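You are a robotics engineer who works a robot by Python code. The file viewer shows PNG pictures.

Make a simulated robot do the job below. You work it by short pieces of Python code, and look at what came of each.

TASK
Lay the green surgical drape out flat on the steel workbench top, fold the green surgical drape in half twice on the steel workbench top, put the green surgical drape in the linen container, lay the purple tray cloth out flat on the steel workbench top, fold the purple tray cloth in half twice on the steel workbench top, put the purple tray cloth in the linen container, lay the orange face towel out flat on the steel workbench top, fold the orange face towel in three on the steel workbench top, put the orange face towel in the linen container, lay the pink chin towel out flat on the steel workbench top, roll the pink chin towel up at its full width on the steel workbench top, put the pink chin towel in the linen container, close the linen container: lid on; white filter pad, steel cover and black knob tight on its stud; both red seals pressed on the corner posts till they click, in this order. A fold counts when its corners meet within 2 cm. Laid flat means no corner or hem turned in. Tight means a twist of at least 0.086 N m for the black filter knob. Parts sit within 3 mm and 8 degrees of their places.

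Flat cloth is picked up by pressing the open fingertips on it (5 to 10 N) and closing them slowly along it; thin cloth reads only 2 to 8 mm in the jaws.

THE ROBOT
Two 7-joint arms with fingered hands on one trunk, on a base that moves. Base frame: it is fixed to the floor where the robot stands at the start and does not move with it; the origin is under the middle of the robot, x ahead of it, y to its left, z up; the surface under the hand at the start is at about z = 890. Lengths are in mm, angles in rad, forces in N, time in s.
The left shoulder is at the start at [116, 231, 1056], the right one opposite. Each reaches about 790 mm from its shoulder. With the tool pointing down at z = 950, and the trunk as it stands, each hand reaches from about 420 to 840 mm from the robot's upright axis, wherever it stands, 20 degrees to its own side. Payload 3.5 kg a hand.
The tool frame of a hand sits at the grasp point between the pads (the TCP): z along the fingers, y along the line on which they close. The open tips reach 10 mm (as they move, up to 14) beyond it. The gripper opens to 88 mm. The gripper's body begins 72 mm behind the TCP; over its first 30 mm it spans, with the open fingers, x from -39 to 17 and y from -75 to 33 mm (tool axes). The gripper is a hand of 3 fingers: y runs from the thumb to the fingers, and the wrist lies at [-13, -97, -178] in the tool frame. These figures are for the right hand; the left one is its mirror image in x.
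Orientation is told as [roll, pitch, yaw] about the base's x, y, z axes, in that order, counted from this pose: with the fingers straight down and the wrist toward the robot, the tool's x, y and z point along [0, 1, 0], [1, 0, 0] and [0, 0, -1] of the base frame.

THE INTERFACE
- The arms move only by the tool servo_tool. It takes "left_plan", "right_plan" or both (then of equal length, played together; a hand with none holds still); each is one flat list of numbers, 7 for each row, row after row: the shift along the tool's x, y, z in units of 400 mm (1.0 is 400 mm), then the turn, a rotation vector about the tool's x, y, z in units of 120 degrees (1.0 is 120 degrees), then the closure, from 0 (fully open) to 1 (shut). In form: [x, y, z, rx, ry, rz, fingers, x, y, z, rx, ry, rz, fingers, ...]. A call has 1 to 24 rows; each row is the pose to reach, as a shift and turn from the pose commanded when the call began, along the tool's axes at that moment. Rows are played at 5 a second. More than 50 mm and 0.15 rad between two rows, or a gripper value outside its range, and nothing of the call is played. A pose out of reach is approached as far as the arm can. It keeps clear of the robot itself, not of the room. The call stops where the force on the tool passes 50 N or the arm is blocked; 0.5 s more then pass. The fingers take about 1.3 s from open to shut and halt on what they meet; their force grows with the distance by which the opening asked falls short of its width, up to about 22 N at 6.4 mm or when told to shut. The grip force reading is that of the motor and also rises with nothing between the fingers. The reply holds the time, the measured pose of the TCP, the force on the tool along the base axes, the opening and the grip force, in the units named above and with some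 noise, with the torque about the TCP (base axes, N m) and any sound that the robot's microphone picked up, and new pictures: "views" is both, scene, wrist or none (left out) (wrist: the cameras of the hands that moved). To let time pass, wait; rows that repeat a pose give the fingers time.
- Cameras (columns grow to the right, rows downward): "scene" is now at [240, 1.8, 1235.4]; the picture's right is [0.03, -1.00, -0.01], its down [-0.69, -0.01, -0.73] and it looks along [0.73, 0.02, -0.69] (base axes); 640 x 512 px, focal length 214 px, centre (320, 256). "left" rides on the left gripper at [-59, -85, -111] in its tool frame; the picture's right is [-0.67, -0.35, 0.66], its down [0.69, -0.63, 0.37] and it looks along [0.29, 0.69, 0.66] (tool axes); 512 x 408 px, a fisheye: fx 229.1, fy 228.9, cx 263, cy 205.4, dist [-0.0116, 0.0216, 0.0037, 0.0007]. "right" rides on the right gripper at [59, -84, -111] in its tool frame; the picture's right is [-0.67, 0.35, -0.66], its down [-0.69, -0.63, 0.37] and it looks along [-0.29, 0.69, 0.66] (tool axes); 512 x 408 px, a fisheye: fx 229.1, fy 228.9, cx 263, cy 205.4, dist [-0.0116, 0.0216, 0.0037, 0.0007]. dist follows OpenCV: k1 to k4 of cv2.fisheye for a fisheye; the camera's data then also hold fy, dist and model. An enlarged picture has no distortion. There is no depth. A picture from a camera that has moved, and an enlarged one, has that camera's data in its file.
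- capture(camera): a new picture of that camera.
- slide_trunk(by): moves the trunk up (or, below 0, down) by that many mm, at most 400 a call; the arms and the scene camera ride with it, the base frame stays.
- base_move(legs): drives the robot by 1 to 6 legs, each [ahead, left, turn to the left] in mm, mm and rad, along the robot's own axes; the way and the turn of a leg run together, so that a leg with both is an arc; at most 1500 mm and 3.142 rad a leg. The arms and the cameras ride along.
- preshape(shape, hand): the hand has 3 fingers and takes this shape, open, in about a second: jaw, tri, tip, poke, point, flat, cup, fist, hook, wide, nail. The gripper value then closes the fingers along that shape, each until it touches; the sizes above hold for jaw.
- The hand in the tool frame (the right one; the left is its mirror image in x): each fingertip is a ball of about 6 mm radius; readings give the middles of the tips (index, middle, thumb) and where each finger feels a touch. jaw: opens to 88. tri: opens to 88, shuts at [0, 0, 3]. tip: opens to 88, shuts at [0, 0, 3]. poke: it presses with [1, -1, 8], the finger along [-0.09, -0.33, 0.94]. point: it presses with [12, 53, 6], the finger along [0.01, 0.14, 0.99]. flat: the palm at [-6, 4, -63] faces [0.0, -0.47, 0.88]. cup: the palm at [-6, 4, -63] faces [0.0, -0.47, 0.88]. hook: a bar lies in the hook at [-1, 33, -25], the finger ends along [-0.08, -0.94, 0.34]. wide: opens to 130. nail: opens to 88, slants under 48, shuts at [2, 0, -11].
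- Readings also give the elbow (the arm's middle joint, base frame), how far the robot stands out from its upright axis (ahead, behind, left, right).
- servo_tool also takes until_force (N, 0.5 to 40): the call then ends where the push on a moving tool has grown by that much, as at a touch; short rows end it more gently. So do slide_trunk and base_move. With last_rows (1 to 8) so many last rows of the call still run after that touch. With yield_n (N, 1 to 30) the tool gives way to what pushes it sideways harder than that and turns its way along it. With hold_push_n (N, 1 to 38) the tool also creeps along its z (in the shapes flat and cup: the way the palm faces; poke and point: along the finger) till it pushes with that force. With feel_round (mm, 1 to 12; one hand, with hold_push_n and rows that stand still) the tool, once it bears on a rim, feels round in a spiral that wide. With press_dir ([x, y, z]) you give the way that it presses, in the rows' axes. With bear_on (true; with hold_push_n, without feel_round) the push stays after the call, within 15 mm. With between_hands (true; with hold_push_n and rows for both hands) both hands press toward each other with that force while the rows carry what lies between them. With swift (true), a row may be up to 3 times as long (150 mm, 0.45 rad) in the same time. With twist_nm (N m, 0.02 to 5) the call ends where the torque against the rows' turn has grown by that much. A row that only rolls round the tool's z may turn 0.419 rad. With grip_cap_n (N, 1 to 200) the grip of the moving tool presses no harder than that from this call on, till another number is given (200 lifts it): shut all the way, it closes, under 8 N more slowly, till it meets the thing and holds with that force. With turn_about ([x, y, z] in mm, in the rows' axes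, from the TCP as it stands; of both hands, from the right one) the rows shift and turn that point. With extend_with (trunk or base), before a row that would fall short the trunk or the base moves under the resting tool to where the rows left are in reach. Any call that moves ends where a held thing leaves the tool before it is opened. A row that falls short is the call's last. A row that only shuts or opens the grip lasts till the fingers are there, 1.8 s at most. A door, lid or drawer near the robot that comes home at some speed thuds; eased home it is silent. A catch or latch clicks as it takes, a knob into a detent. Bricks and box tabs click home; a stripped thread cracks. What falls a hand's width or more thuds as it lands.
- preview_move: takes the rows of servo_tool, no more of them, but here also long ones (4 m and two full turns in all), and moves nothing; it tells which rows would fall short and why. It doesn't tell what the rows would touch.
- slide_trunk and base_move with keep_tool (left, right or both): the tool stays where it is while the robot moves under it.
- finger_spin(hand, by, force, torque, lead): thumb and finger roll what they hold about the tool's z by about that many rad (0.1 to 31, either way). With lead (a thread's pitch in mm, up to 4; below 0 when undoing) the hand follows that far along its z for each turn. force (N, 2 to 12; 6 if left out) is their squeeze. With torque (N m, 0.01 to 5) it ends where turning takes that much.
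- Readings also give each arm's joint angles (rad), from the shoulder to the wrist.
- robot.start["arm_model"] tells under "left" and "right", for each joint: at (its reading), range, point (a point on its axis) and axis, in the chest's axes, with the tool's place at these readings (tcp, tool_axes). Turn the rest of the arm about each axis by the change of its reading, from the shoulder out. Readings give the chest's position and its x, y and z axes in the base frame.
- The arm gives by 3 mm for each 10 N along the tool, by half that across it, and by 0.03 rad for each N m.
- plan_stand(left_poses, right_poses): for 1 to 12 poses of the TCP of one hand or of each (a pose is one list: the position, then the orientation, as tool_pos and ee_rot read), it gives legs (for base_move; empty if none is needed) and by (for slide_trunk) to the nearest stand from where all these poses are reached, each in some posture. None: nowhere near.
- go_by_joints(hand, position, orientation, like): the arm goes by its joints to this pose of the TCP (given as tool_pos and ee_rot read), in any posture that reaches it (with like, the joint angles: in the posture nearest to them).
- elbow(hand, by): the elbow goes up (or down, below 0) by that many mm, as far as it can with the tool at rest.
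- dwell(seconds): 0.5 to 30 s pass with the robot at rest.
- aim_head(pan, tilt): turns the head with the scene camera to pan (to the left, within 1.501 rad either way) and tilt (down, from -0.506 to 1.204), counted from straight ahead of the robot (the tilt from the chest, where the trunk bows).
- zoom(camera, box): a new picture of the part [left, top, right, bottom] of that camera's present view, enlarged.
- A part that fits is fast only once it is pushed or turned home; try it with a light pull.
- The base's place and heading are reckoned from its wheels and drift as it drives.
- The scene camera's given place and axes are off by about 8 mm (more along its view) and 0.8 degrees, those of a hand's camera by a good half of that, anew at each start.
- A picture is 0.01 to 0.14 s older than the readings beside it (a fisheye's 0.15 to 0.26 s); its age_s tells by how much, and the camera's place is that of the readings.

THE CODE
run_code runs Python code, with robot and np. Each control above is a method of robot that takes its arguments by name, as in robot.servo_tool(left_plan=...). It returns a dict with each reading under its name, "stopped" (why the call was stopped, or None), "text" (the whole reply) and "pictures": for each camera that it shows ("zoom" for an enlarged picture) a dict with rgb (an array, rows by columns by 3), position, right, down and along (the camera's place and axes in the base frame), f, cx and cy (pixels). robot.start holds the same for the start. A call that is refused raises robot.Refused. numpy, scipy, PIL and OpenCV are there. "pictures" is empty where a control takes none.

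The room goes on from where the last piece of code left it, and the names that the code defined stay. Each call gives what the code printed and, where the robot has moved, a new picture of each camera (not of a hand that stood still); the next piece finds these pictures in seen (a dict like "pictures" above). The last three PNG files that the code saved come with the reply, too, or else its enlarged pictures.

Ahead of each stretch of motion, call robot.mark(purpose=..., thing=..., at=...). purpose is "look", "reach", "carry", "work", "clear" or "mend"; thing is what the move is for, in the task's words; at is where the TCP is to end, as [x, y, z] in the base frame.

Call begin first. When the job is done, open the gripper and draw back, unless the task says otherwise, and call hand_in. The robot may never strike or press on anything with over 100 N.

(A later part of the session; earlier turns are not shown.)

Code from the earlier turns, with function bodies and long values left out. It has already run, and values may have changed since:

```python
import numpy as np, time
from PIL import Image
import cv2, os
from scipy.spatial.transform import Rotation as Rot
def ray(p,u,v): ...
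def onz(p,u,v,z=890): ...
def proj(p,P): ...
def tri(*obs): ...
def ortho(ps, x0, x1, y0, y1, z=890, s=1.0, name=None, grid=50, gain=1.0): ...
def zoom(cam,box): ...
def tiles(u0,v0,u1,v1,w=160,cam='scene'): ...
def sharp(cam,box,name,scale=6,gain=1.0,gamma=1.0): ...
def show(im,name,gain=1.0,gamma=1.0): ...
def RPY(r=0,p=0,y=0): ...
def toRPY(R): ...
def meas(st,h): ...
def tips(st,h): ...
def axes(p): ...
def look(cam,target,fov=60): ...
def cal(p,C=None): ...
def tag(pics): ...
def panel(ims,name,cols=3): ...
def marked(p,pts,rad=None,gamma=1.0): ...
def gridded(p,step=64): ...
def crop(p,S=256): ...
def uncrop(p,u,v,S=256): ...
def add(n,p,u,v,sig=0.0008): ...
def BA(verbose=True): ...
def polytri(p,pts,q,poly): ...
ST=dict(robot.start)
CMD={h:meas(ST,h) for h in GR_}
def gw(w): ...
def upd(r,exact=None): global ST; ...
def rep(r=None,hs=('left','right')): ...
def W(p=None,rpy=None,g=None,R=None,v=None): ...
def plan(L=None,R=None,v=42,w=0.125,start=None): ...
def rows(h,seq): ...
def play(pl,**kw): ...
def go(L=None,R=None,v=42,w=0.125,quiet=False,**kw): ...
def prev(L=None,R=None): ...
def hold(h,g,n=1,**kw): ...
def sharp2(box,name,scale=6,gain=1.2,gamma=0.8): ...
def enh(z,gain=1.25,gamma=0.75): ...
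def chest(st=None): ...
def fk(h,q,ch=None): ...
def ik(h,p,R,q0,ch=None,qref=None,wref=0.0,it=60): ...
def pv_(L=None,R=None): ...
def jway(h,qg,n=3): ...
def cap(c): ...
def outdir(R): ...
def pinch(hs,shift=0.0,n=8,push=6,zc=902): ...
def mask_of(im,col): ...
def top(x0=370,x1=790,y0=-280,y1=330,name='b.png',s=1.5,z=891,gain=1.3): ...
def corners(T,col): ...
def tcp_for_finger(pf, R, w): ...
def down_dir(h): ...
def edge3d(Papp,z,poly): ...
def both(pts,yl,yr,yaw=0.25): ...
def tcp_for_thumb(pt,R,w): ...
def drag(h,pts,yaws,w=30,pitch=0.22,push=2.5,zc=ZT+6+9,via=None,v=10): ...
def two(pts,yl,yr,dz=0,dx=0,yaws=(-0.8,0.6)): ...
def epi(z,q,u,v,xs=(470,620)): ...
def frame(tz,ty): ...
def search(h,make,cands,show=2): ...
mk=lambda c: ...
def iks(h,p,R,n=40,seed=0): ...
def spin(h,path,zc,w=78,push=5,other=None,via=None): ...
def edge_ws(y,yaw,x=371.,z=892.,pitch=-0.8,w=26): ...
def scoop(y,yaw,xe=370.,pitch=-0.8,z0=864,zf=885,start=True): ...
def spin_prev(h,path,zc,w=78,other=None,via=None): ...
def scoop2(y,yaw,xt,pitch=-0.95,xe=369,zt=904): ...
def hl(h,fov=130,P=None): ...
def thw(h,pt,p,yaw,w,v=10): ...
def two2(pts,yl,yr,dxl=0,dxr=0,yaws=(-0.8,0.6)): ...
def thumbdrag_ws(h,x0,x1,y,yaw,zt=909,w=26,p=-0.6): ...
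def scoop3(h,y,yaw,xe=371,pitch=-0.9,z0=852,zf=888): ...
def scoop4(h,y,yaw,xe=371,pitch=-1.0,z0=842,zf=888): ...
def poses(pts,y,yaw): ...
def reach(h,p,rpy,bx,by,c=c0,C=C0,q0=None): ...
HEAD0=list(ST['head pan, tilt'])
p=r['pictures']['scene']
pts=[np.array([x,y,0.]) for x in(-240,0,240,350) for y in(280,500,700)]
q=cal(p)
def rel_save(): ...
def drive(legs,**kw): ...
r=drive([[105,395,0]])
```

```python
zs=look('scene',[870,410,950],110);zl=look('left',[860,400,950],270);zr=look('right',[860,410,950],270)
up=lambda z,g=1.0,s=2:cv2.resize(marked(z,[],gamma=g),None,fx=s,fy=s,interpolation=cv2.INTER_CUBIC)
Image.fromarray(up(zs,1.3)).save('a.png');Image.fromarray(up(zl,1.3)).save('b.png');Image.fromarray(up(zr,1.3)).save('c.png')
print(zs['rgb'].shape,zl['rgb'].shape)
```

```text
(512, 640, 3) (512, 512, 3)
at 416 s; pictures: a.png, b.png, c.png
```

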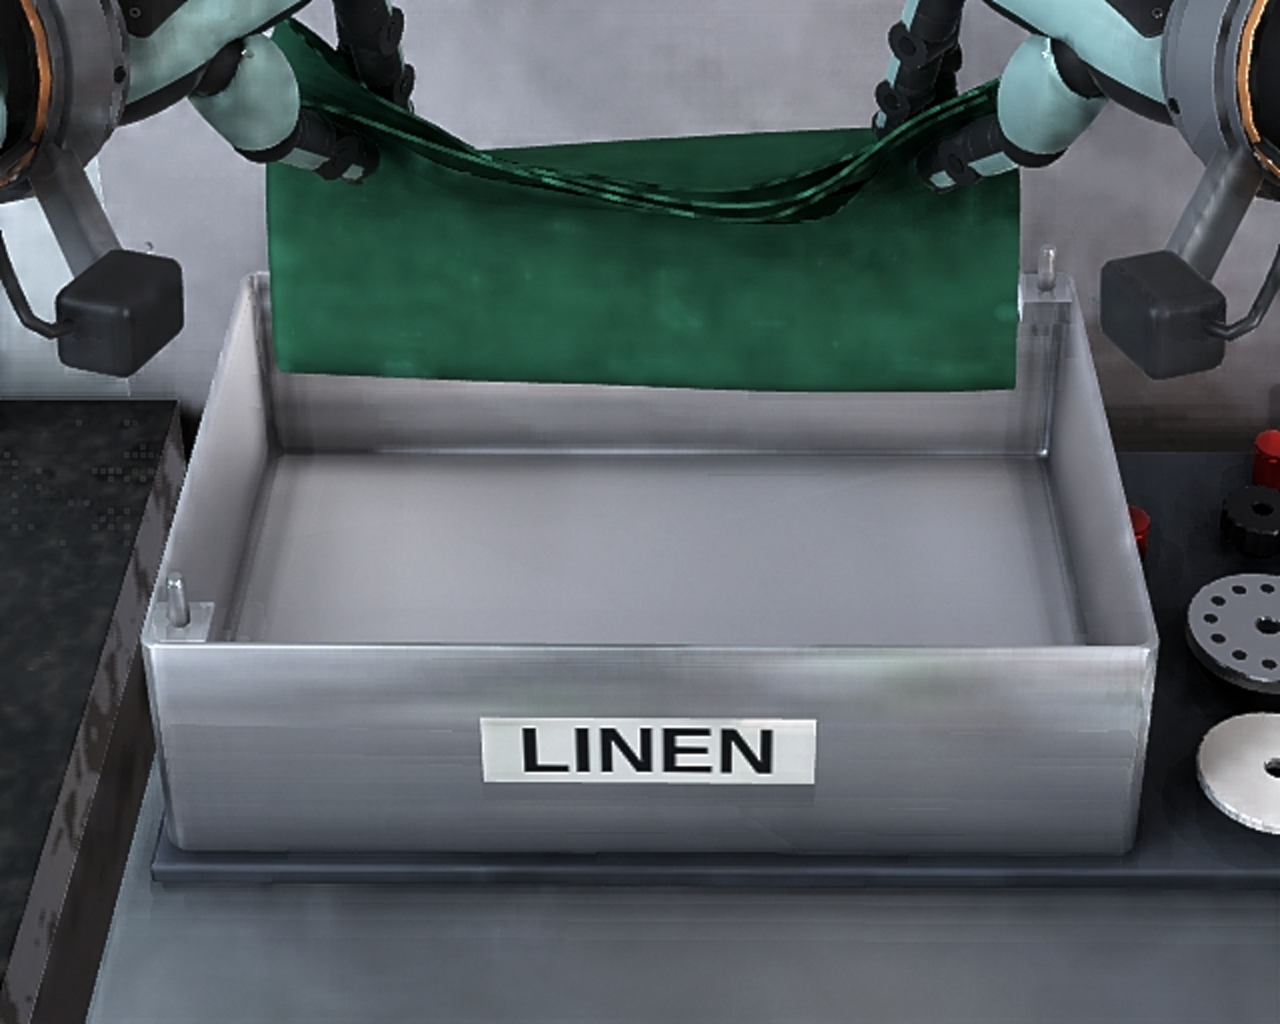

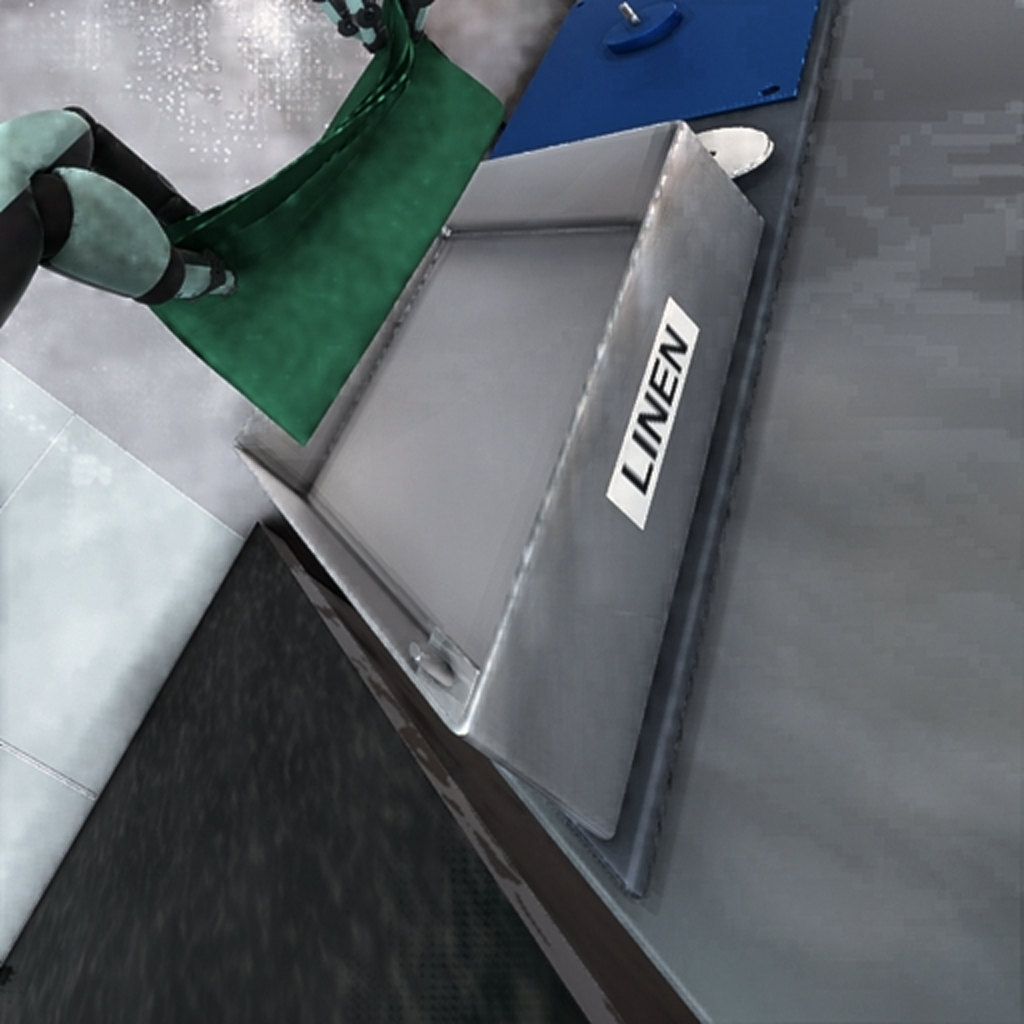

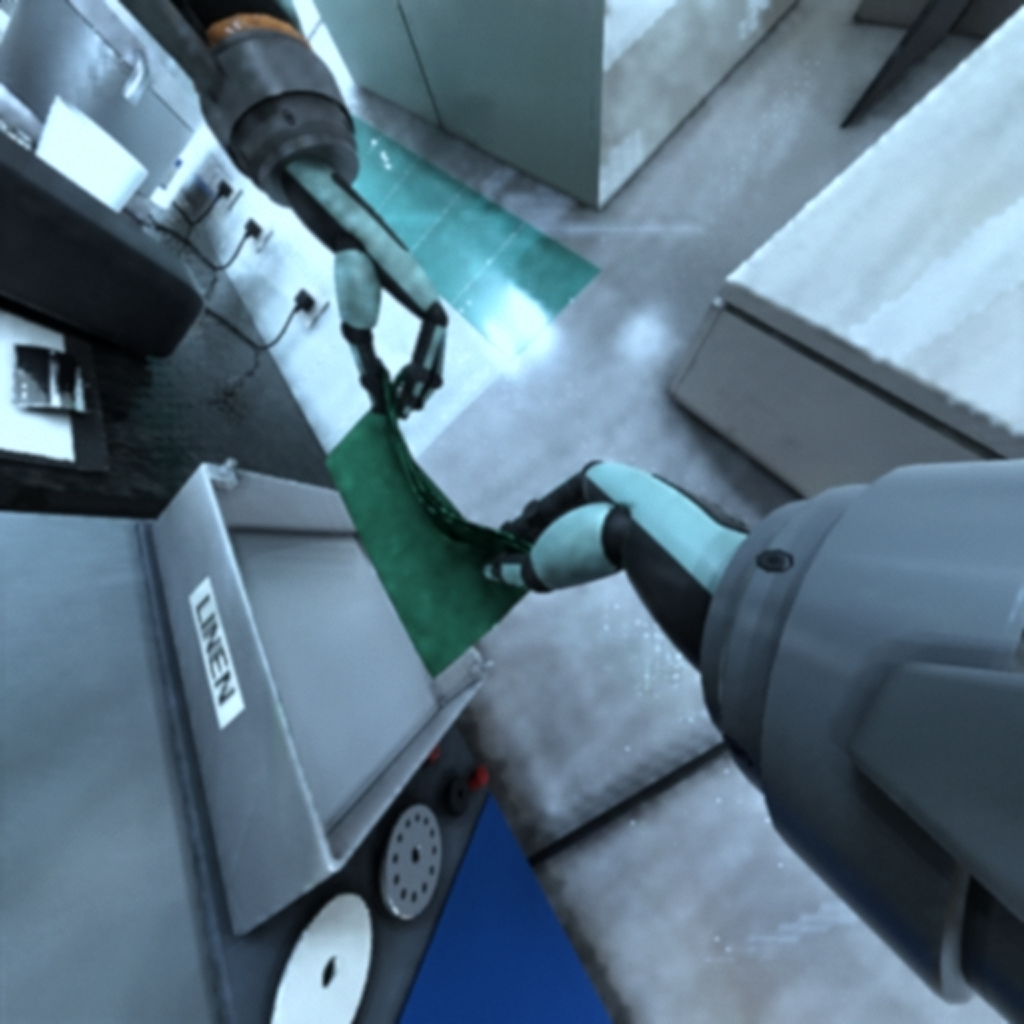

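```python
S,Lc,Rc=cal(zs),cal(zl),cal(zr)
def t3(*o): 
    P,e=tri(*[(c,u/2,v/2) for c,u,v in o]);return P.round(1),e
for n,o in dict(NL=[(S,145,643),(Lc,464,735),(Rc,203,463)],NR=[(S,1156,645),(Lc,682,121),(Rc,336,868)],FL=[(S,248,275),(Lc,235,443)],FR=[(S,1072,275),(Rc,484,678)],
   floorFL=[(S,278,455),(Lc,308,496)],floorFR=[(S,1044,457),(Lc,446,233),(Rc,437,710)],postNL=[(S,176,575),(Lc,418,650),(Rc,231,462)],postFR=[(S,1048,247),(Rc,490,663)],
   gL=[(S,279,371),(Lc,305,445),(Rc,326,458)],gR=[(S,1016,388),(Lc,504,106),(Rc,433,677)]).items(): print(n,*t3(*o))
print(pv_([W([806.5,479,1140],[0,-0.62,-0.75])]))
```

```text
NL [772.8 554.4 985.1] [1.2, 1.9, 2.5]
NR [772.8 259.9 984.7] [0.5, 1.6, 2.0]
FL [ 924.4  545.7 1011.7] [0.3, 0.3]
FR [ 898.3  269.4 1026.9] [2.4, 2.4]
floorFL [951.4 546.9 914.8] [0.8, 0.8]
floorFR [965.4 262.7 902.4] [0.3, 3.9, 4.2]
postNL [ 782.7  545.1 1001. ] [1.0, 1.6, 1.3]
postFR [975.3 266.  990. ] [0.1, 0.1]
gL [ 819.2  516.1 1050.9] [2.2, 1.9, 3.8]
gR [ 807.7  300.7 1053.5] [2.2, 0.5, 1.7]
(True, 3, 'every row is in reach')
at 416 s; pictures: scene
```

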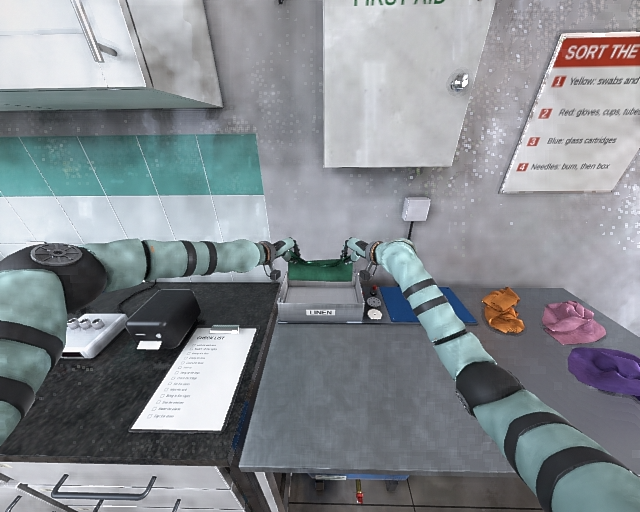

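```python
robot.mark(purpose='carry',thing='green surgical drape',at=[815,405,1130])
go([W([810,479,1132],[0,-0.6,-0.78])],[W([810,329,1132],[0,-0.62,0.6])],w=0.07)
```

```text
left joints allow a turn about the tool's z of: [0.524, -0.175] | right joints allow a turn about the tool's z of: [2.094, -0.873]
left [810.5, 481.4, 1132.4] [-0.002, -0.594, -0.774] F [0.5, -1.0, -0.3] w 0.1 gf 13.1 elb [434.0, 745.0, 1252.0] q [1.43, 0.76, -1.31, 1.05, 2.39, -0.36, -0.66] 
right [811.7, 331.9, 1131.0] [-0.005, -0.612, 0.6] F [0.4, 0.9, 0.2] w 0.1 gf 12.8 elb [412.0, 130.0, 1117.0] q [1.02, 0.28, -0.19, 1.18, 1.01, -0.94, 0.0]
at 418 s; pictures: scene, right, left
```

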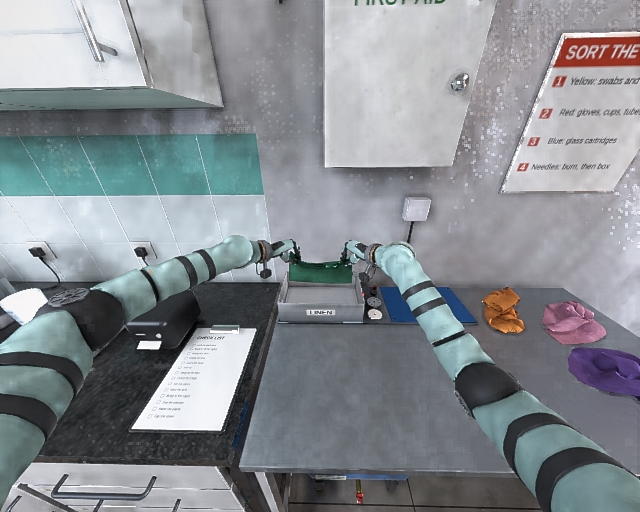

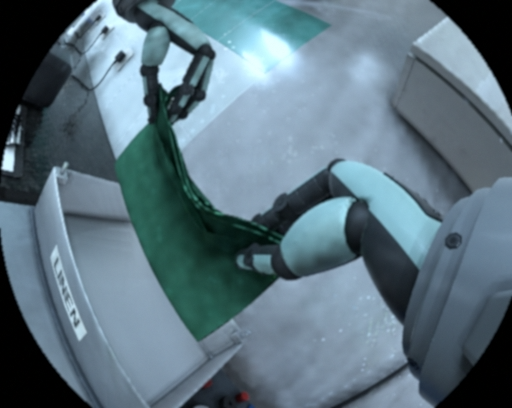

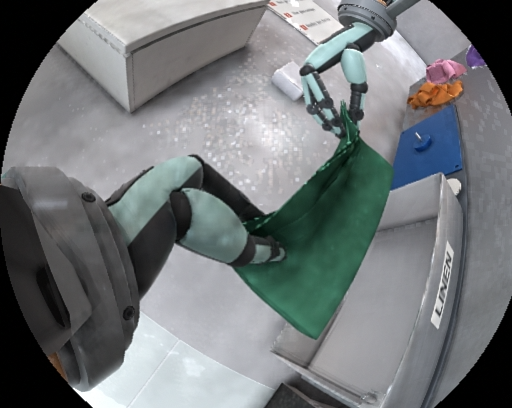

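```python
r=upd(robot.elbow(hand='left',by=-110));rep(r,['left'])
r=upd(robot.slide_trunk(by=-200,keep_tool='both'));rep(r)
print(ST['chest position'],ST['trunk travel left (down, up)'])
def lay_in(pts,yl,yr,yaw=0.45): return [W([x,yl,z],[0,p,-yaw]) for x,z,p in pts],[W([x,yr,z],[0,p,yaw]) for x,z,p in pts]
p1=[(885,1120,-0.65),(922,1070,-0.65),(922,1018,-0.6)];p2=[(900,990,-0.5),(868,958,-0.38),(846,934,-0.28)]
print(pv_(*lay_in(p1+p2,481,331)))
```

```text
left [809.3, 478.8, 1131.8] [-0.001, -0.597, -0.782] F [-0.3, -0.2, -1.0] w 0.1 gf 13.4 elb [422.0, 685.0, 1139.0] q [1.08, 0.37, -0.21, 1.03, 1.44, -1.01, -0.33] 
left [808.6, 481.3, 1133.8] [0.003, -0.601, -0.781] F [-0.4, -0.3, -1.4] w 0.1 gf 12.7 elb [513.0, 712.0, 1018.0] q [1.58, 0.64, -0.19, 1.34, 1.54, -1.44, 0.31] 
right [812.7, 332.0, 1132.8] [-0.002, -0.621, 0.598] F [-0.5, 1.5, 0.3] w 0.1 gf 12.3 elb [521.0, 122.0, 994.0] q [1.55, 0.47, -0.09, 1.46, 1.2, -1.56, 0.53] 
[167.1, 396.1, 1039.9] [-126.0, 328.0]
(True, 10, 'every row is in reach')
at 423 s; pictures: scene
```

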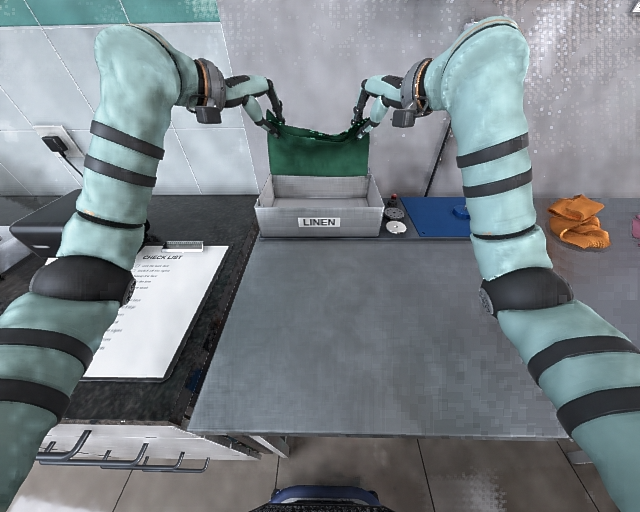

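```python
def hand_balls(h,p,R,w):
    m=1 if h=='right' else -1
    chains=[[((0,-7-w/2,3),7),((0,-28-w/5,-45),11),((0,-45,-80),15),((-10,-50,-110),28),((-13,-75,-150),45),((-13,-97,-178),50)],
            [((5,6+w/2,3),7),((9,30+w/3,-35),9),((8,25,-75),12),((0,-10,-100),22)],[((-9,6+w/2,3),7),((-14,30+w/3,-35),9),((-14,25,-75),12),((-15,-10,-100),22)],
            [((62,-92,-118),24),((30,-85,-140),10)]]
    o=[]
    for ch in chains:
        for (a,ra),(b,rb) in zip(ch[:-1],ch[1:]):
            for t in np.linspace(0,1,7):
                c=(np.array(a)*(1-t)+np.array(b)*t)*[m,1,1];o.append([*(p+R@c),ra*(1-t)+rb*t])
    return np.array(o)
BOX=dict(x0=773,x1=968,y0=260,y1=554.4,z=985)
def box_clear(h,p,R,w,B=None):
    B=B or BOX;b=hand_balls(h,p,R,w);P=b[:,:3]
    bx=[([B['x0'],B['y0'],890],[B['x0']+2,B['y1'],B['z']]),([B['x1']-2,B['y0'],890],[B['x1'],B['y1'],B['z']]),([B['x0'],B['y0'],890],[B['x1'],B['y0']+2,B['z']]),([B['x0'],B['y1']-2,890],[B['x1'],B['y1'],B['z']]),
        ([B['x0'],B['y1']-20,960],[B['x0']+20,B['y1'],B['z']+17]),([B['x1']-20,B['y0'],960],[B['x1'],B['y0']+20,B['z']+17])]
    d=[(np.linalg.norm(np.maximum(np.maximum(np.array(lo)-P,P-np.array(hi)),0),axis=1)-b[:,3]) for lo,hi in bx];d=np.array(d)
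    i,j=np.unravel_index(d.argmin(),d.shape);return round(d.min(),1),int(i),int(j)
def path_clear(L=None,R=None):
    pl=plan(L,R,v=12);return {h:min((box_clear(h,p,Rm,88*(1-g)),p.round().tolist()) for p,Rm,g in s) for h,s in pl.items()}
S,Lc,Rc=[cal(cap(c)) for c in('scene','left','right')]
p1=[(885,1120,-0.62),(926,1070,-0.6),(926,1018,-0.55)];p2=[(905,988,-0.42),(875,952,-0.22),(854,926,-0.1)]
L,R=lay_in(p1+p2,481,331,0.5)
rel=[(846,926,-0.1,22),(826,946,-0.12,24),(812,968,-0.15,24),(800,1010,-0.2,24)]
Lr=[W([x,481+k*2,z],[0,p,-0.5],g=gw(w)) for k,(x,z,p,w) in enumerate(rel)];Rr=[W([x,331-k*2,z],[0,p,0.5],g=gw(w)) for k,(x,z,p,w) in enumerate(rel)]
print(path_clear(L,R),path_clear(L+Lr,R+Rr));print(pv_(L+Lr,R+Rr))
zs=look('scene',[820,410,1060],150);Image.fromarray(up(zs,1.0,1.5)).save('a.png')
S=cal(zs)
```

```text
{'left': ((np.float64(6.3), 4, 19), [854.0, 481.0, 926.0]), 'right': ((np.float64(21.4), 0, 15), [854.0, 331.0, 926.0])} {'left': ((np.float64(1.9), 0, 3), [811.0, 485.0, 971.0]), 'right': ((np.float64(1.9), 0, 3), [811.0, 327.0, 971.0])}
(True, 14, 'every row is in reach')
at 423 s; pictures: scene, a.png
```

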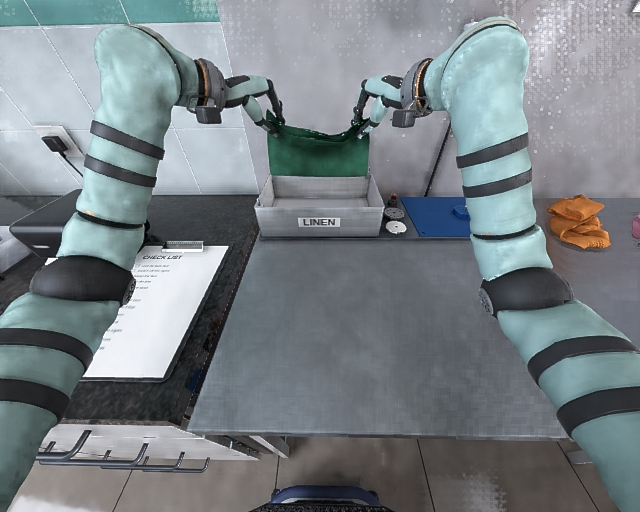

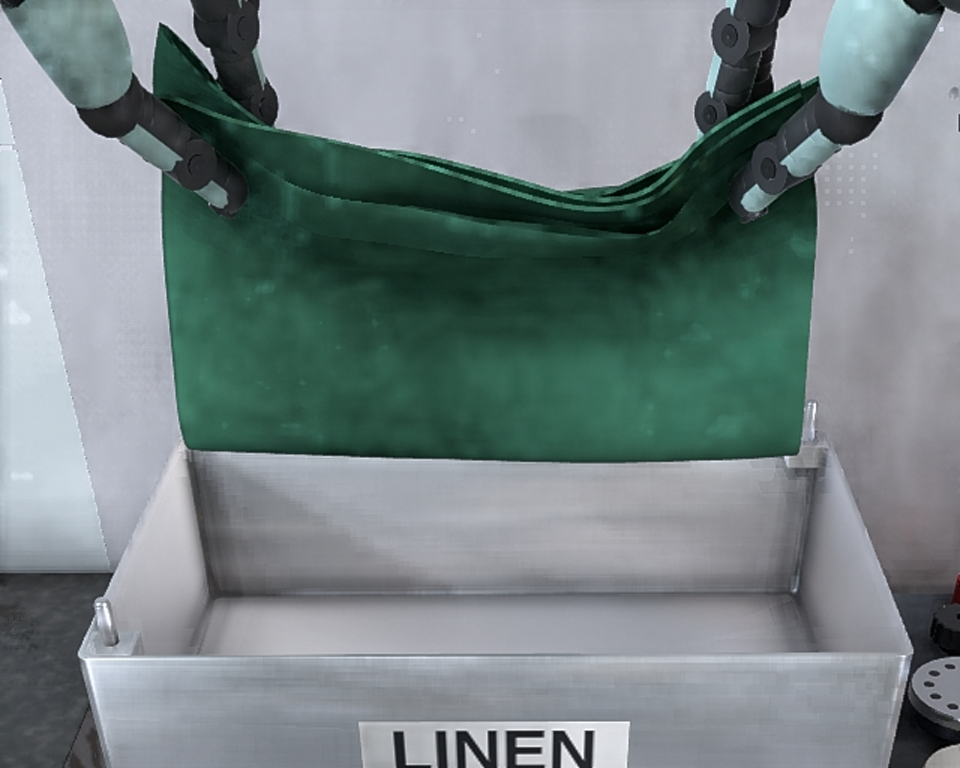

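```python
print(onz(S,190/1.5,449/1.5,1037).round(),onz(S,800/1.5,455/1.5,1040).round())
robot.mark(purpose='carry',thing='green surgical drape',at=[850,400,928])
p1=[(880,1122,-0.6),(914,1070,-0.58),(914,1005,-0.5)];p2=[(896,978,-0.38),(870,949,-0.2),(851,928,-0.08)]
L,R=lay_in(p1+p2,475,325,0.45)
for w_ in L[2:]+R[2:]: w_['v']=18
print(path_clear(L,R));ok=pv_(L,R);print(ok)
if ok[0]:
    go(L,R,v=32)
    zs=look('scene',[850,405,960],130);zl=look('left',[880,440,920],230);zr=look('right',[880,370,920],230)
    Image.fromarray(up(zs,1.0,1.5)).save('a.png');panel([marked(z,[],gamma=0.7) for z in (zl,zr)],'b.png',2)
```

```text
[ 825.  516. 1037.] [ 809.  301. 1040.]
{'left': ((np.float64(13.4), 4, 20), [851.0, 475.0, 928.0]), 'right': ((np.float64(20.5), 0, 13), [851.0, 325.0, 928.0])}
(True, 15, 'every row is in reach')
left joints allow a turn about the tool's z of: [0.698, -1.396] | right joints allow a turn about the tool's z of: [1.222, -0.698]
left [853.5, 473.5, 930.0] [-0.006, -0.087, -0.452] F [2.8, -3.9, 3.5] w 0.1 gf 13.1 elb [522.0, 655.0, 984.0] q [1.54, 0.44, -0.4, 1.02, 1.23, -1.58, 0.57] 
right [850.0, 326.0, 927.4] [-0.001, -0.083, 0.457] F [3.1, 4.9, 2.0] w 0.1 gf 13.2 elb [519.0, 160.0, 971.0] q [1.51, 0.33, -0.22, 1.03, 1.09, -1.68, 0.54]
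at 427 s; pictures: scene, right, left, a.png, b.png
```

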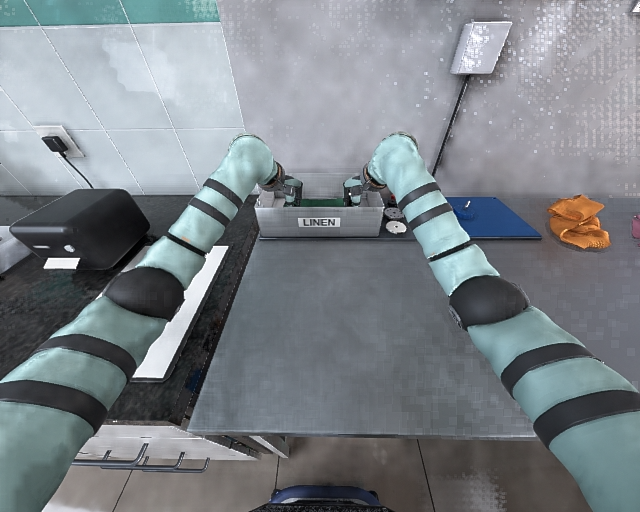

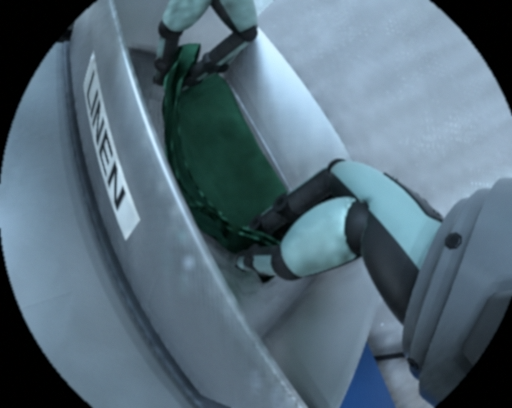

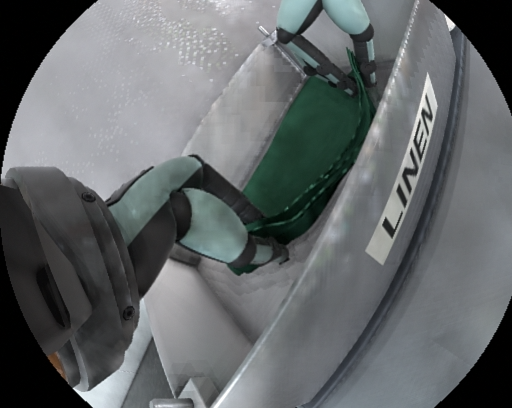

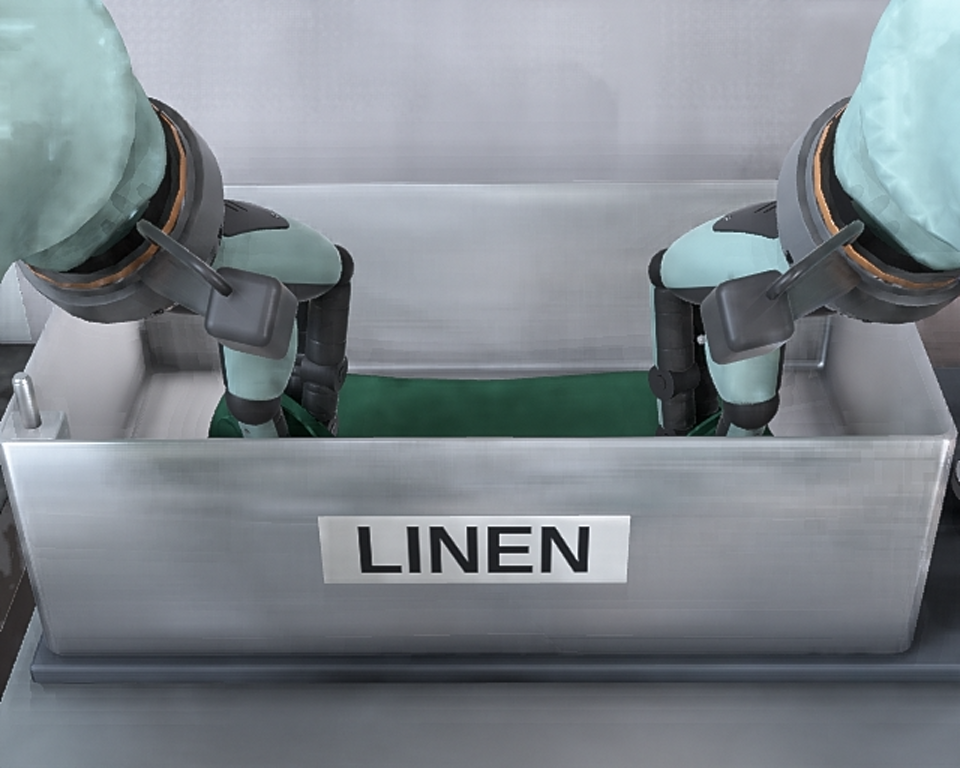

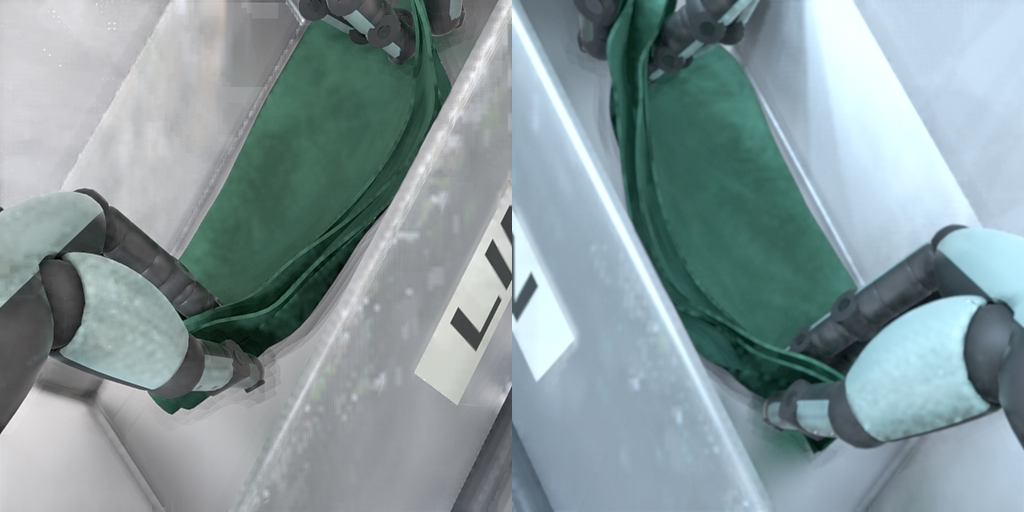

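```python
print([onz(cal(zl),u,v,908).round() for u,v in[(190,245),(250,135),(305,25)]],onz(cal(zl),165,410,905).round())
robot.mark(purpose='clear',thing='green surgical drape',at=[800,400,1060])
rel=[(846,930,-0.06,22),(830,948,-0.08,24),(818,970,-0.12,24),(808,1010,-0.2,24),(790,1070,-0.3,30)]
Lr=[W([x,475+k*3,z],[0,p,-0.45],g=gw(w),v=12 if k<4 else 30) for k,(x,z,p,w) in enumerate(rel)];Rr=[W([x,325-k*3,z],[0,p,0.45],g=gw(w)) for k,(x,z,p,w) in enumerate(rel)]
print(path_clear(Lr,Rr));ok=pv_(Lr,Rr);print(ok)
if ok[0]:
    go(Lr,Rr)
    zs=look('scene',[850,405,960],130);zl=look('left',[860,420,910],230);zr=look('right',[860,390,910],230)
    Image.fromarray(up(zs,1.0,1.5)).save('a.png');panel([marked(z,[],gamma=0.7) for z in (zl,zr)],'b.png',2)
```

```text
[array([950., 435., 908.]), array([951., 356., 908.]), array([957., 271., 908.])] [898. 520. 905.]
{'left': ((np.float64(8.4), 0, 3), [817.0, 481.0, 974.0]), 'right': ((np.float64(8.4), 0, 3), [817.0, 319.0, 974.0])}
(True, 13, 'every row is in reach')
left joints allow a turn about the tool's z of: [1.396, -1.396] | right joints allow a turn about the tool's z of: [1.92, -1.396]
left [790.5, 486.7, 1069.3] [-0.007, -0.298, -0.445] F [0.5, -0.5, -0.4] w 29.1 gf 0.1 elb [517.0, 699.0, 1010.0] q [1.56, 0.6, -0.3, 1.48, 1.39, -1.84, 0.88] 
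right [789.1, 313.4, 1068.7] [-0.004, -0.296, 0.45] F [0.1, 0.4, -0.4] w 29.4 gf 0.0 elb [518.0, 133.0, 985.0] q [1.54, 0.43, -0.12, 1.48, 1.27, -2.01, 0.85]
at 431 s; pictures: scene, right, left, a.png, b.png
```

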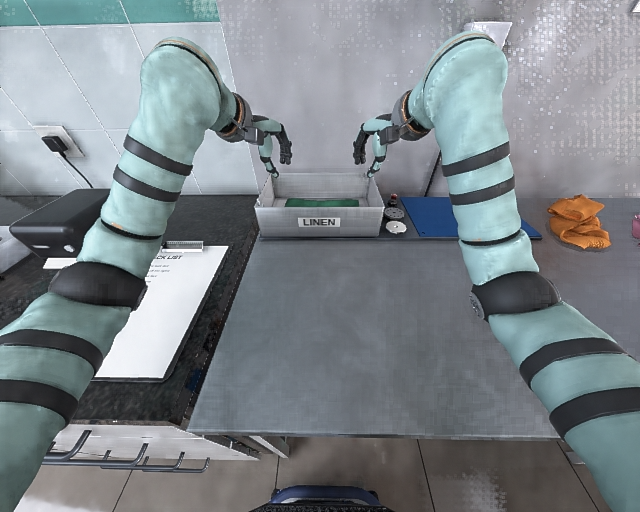

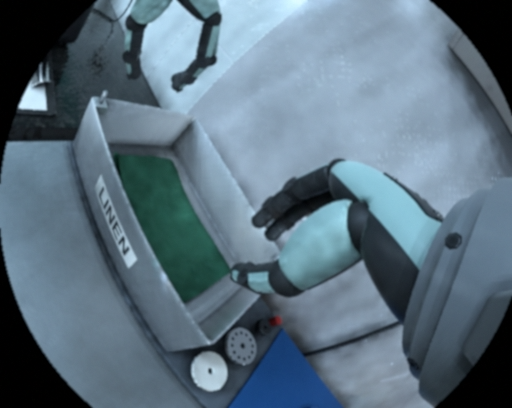

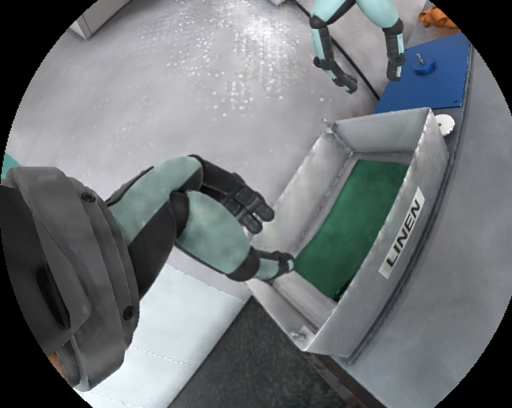

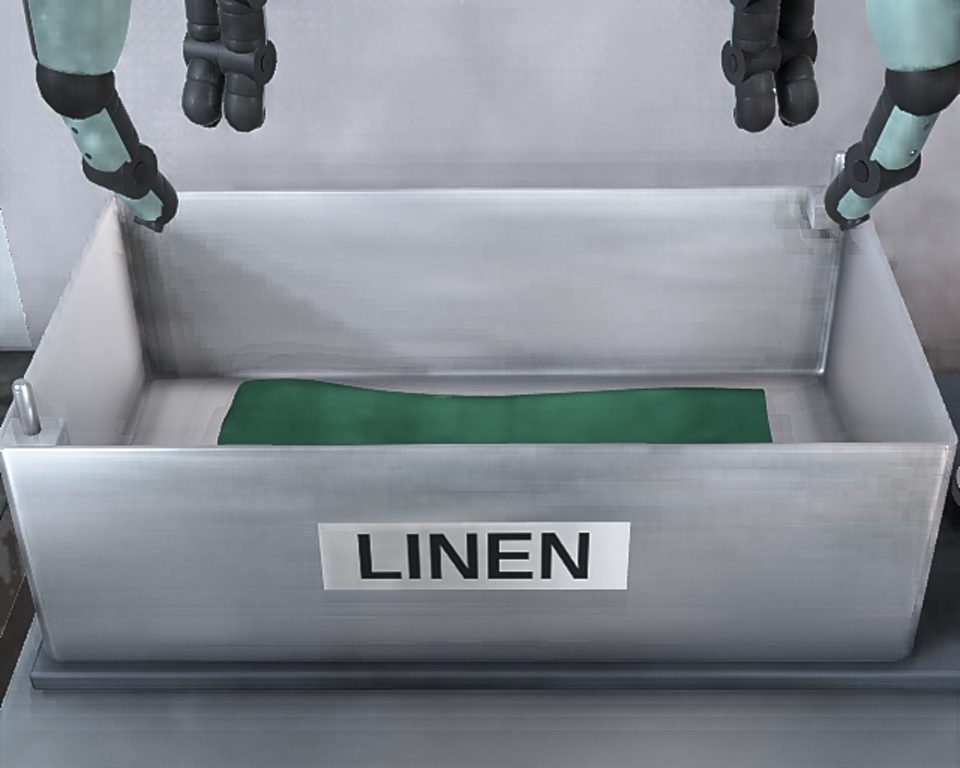

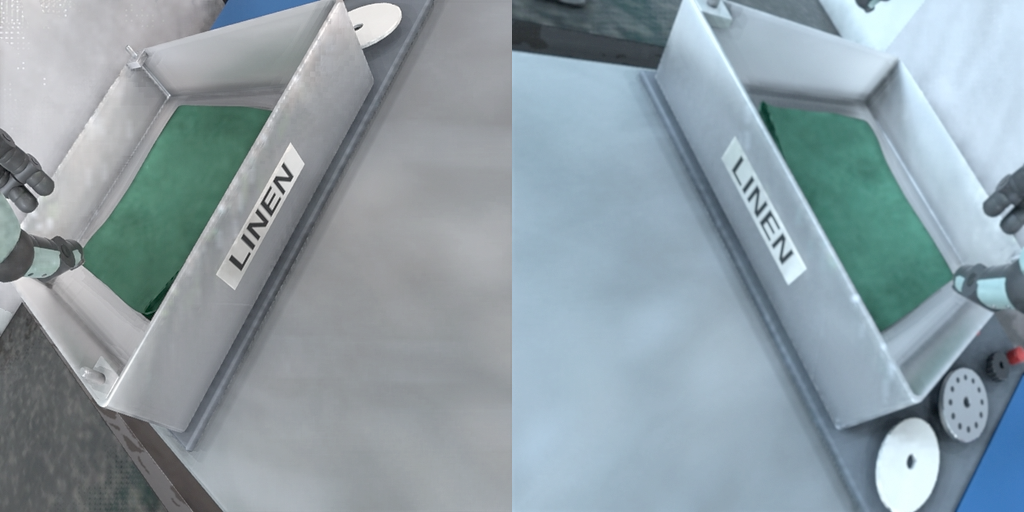

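```python
robot.mark(purpose='clear',thing='green surgical drape',at=[600,650,1200])
L=[W([720,560,1065],[0,-0.25,-0.35]),W([620,650,1000],[0,-0.15,-0.3])];R=[W([720,240,1065],[0,-0.25,0.35]),W([620,140,1000],[0,-0.1,0.2],g=gw(40))]
ok=pv_(L,R);print(ok)
if ok[0]:
    go(L,R,quiet=True)
    r=upd(robot.slide_trunk(by=200));rep(r);print(ST['chest position'],ST['trunk travel left (down, up)'])
    zs=look('scene',[870,410,950],110);Image.fromarray(up(zs,0.9,1.5)).save('a.png')
```

```text
(True, 8, 'every row is in reach')
left joints allow a turn about the tool's z of: [1.571, -1.222] | right joints allow a turn about the tool's z of: [1.047, -1.571] | the right forearm leant on something, up to 16 N | stops so far: 1 | stopped in row 8 (right hand): the arm was blocked; the commanded pose is now the measured one
left [627.2, 643.3, 1006.4] [-0.003, -0.167, -0.302] F [0.2, 0.2, 0.1] w 29.1 gf 0.1 elb [397.0, 867.0, 968.0] q [1.02, 1.12, -0.0, 2.18, 1.88, -2.08, 1.29] 
right [627.8, 148.3, 1007.1] [0.003, -0.124, 0.218] F [0.8, -0.3, 0.1] w 38.9 gf 0.1 elb [419.0, -53.0, 956.0] q [1.08, 1.01, 0.02, 2.17, 1.98, -2.38, 1.52] 
the right forearm leant on something, up to 6 N | stops so far: 1
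left [628.8, 642.6, 1204.2] [-0.005, -0.167, -0.302] F [0.1, 0.3, 0.1] w 29.1 gf 0.1 elb [318.0, 880.0, 1269.0] q [1.09, 1.3, -0.62, 1.94, 1.66, -1.44, 1.0] 
right [627.3, 148.8, 1205.8] [0.002, -0.124, 0.218] F [0.3, -0.5, -0.3] w 39.1 gf 0.0 elb [328.0, -87.0, 1273.0] q [1.14, 1.27, -0.64, 1.94, 1.68, -1.57, 1.15] 
[92.6, 394.7, 1253.6] [-327.0, 128.0]
at 436 s; pictures: scene, right, left, a.png
```

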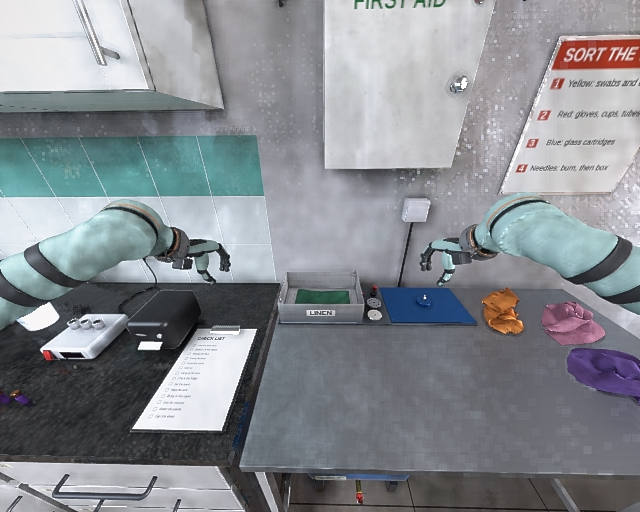

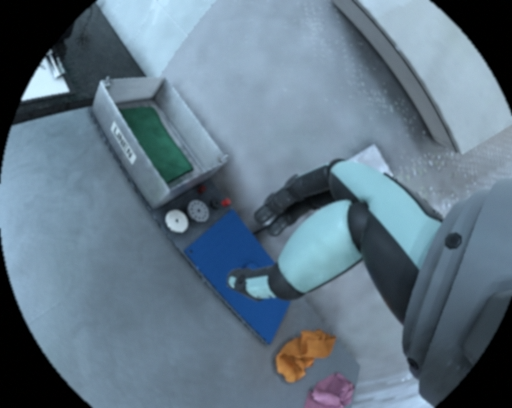

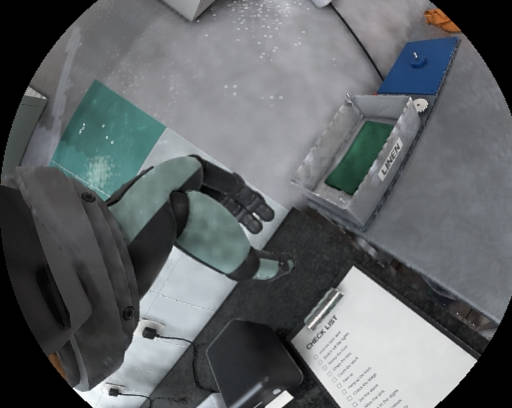

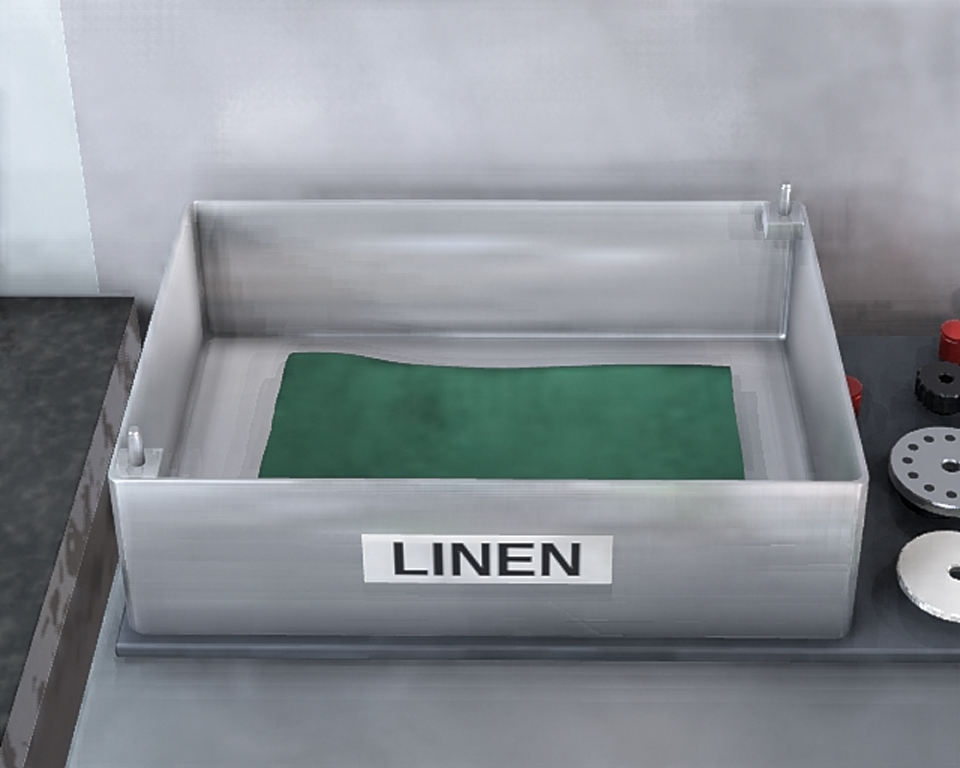

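```python
zl=look('left',[860,420,910],110);zr=look('right',[860,390,910],110)
panel([up(z,0.7,1.3) for z in (zl,zr)],'b.png',2)
```

```text
at 436 s; pictures: b.png
```

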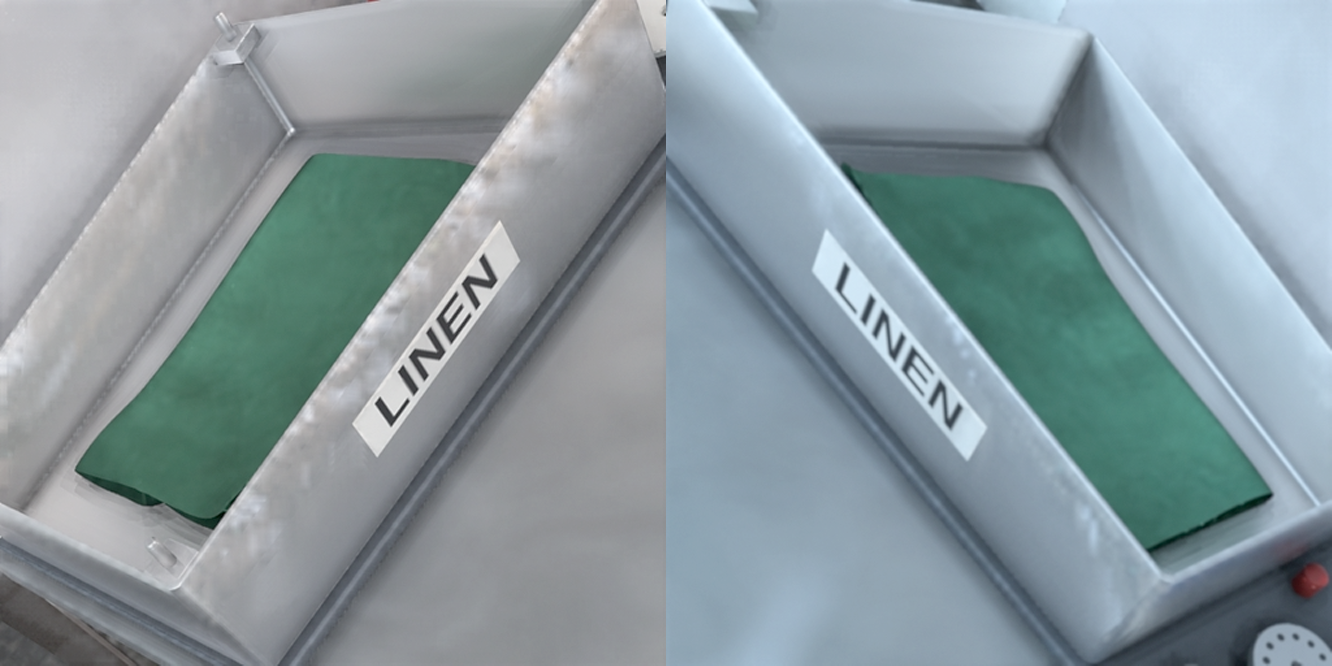

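```python
Lc,Rc=cal(zl),cal(zr);k=1.3
print('FL',tri((Lc,78/k,468/k),(Rc,(1052-666)/k,190/k)))
print('NL',tri((Lc,222/k,516/k),(Rc,(845-666)/k,166/k)))
print('FR',tri((Lc,314/k,154/k),(Rc,(1271-666)/k,493/k)))
print('kink',onz(Lc,150/k,505/k,903).round())
z1=look('left',[880,510,908],50);z2=look('right',[890,292,908],60)
panel([up(z,0.45,1.5) for z in (z1,z2)],'b.png',2)
```

```text
FL (array([932.4, 504.4, 918.9]), [2.0, 2.0])
NL (array([816.1, 506.4, 935. ]), [1.2, 1.2])
FR (array([921.4, 294.2, 919.7]), [1.4, 1.4])
kink [884. 505. 903.]
at 436 s; pictures: b.png
```

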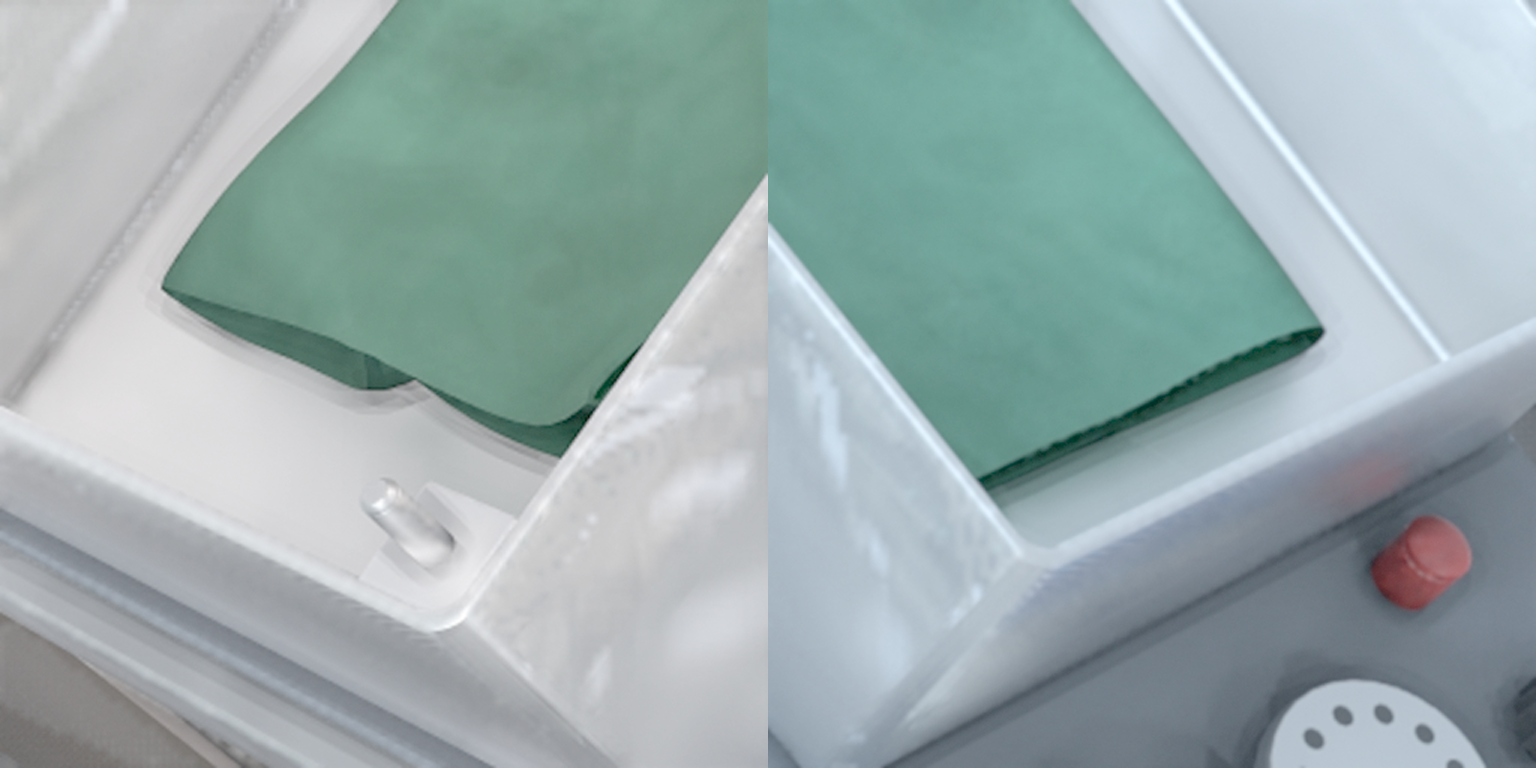

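```python
robot.mark(purpose='look',thing='green surgical drape',at=[835,480,1120])
for c in [(845,490,1120,-0.3,-0.15),(835,490,1120,-0.3,-0.2),(825,490,1120,-0.3,-0.2)]:
    L=[W(c[:3],[0,c[3],c[4]])];ok=pv_(L);print(c,ok)
    if ok[0]: break
if ok[0]:
    go(L)
    z1=look('left',[850,400,908],190);z2=look('left',[830,490,908],80)
    panel([up(z,0.55,1.5) for z in (z1,z2)],'b.png',2)
```

```text
(845, 490, 1120, -0.3, -0.15) (True, 8, 'every row is in reach')
left joints allow a turn about the tool's z of: [0.524, -0.698] | stops so far: 1
left [844.5, 490.4, 1121.7] [0.004, -0.298, -0.151] F [0.1, -0.6, -0.4] w 29.1 gf 0.1 elb [449.0, 661.0, 1231.0] q [1.4, 0.44, -0.86, 0.84, 1.01, -1.05, 0.85]
at 439 s; pictures: scene, left, b.png
```

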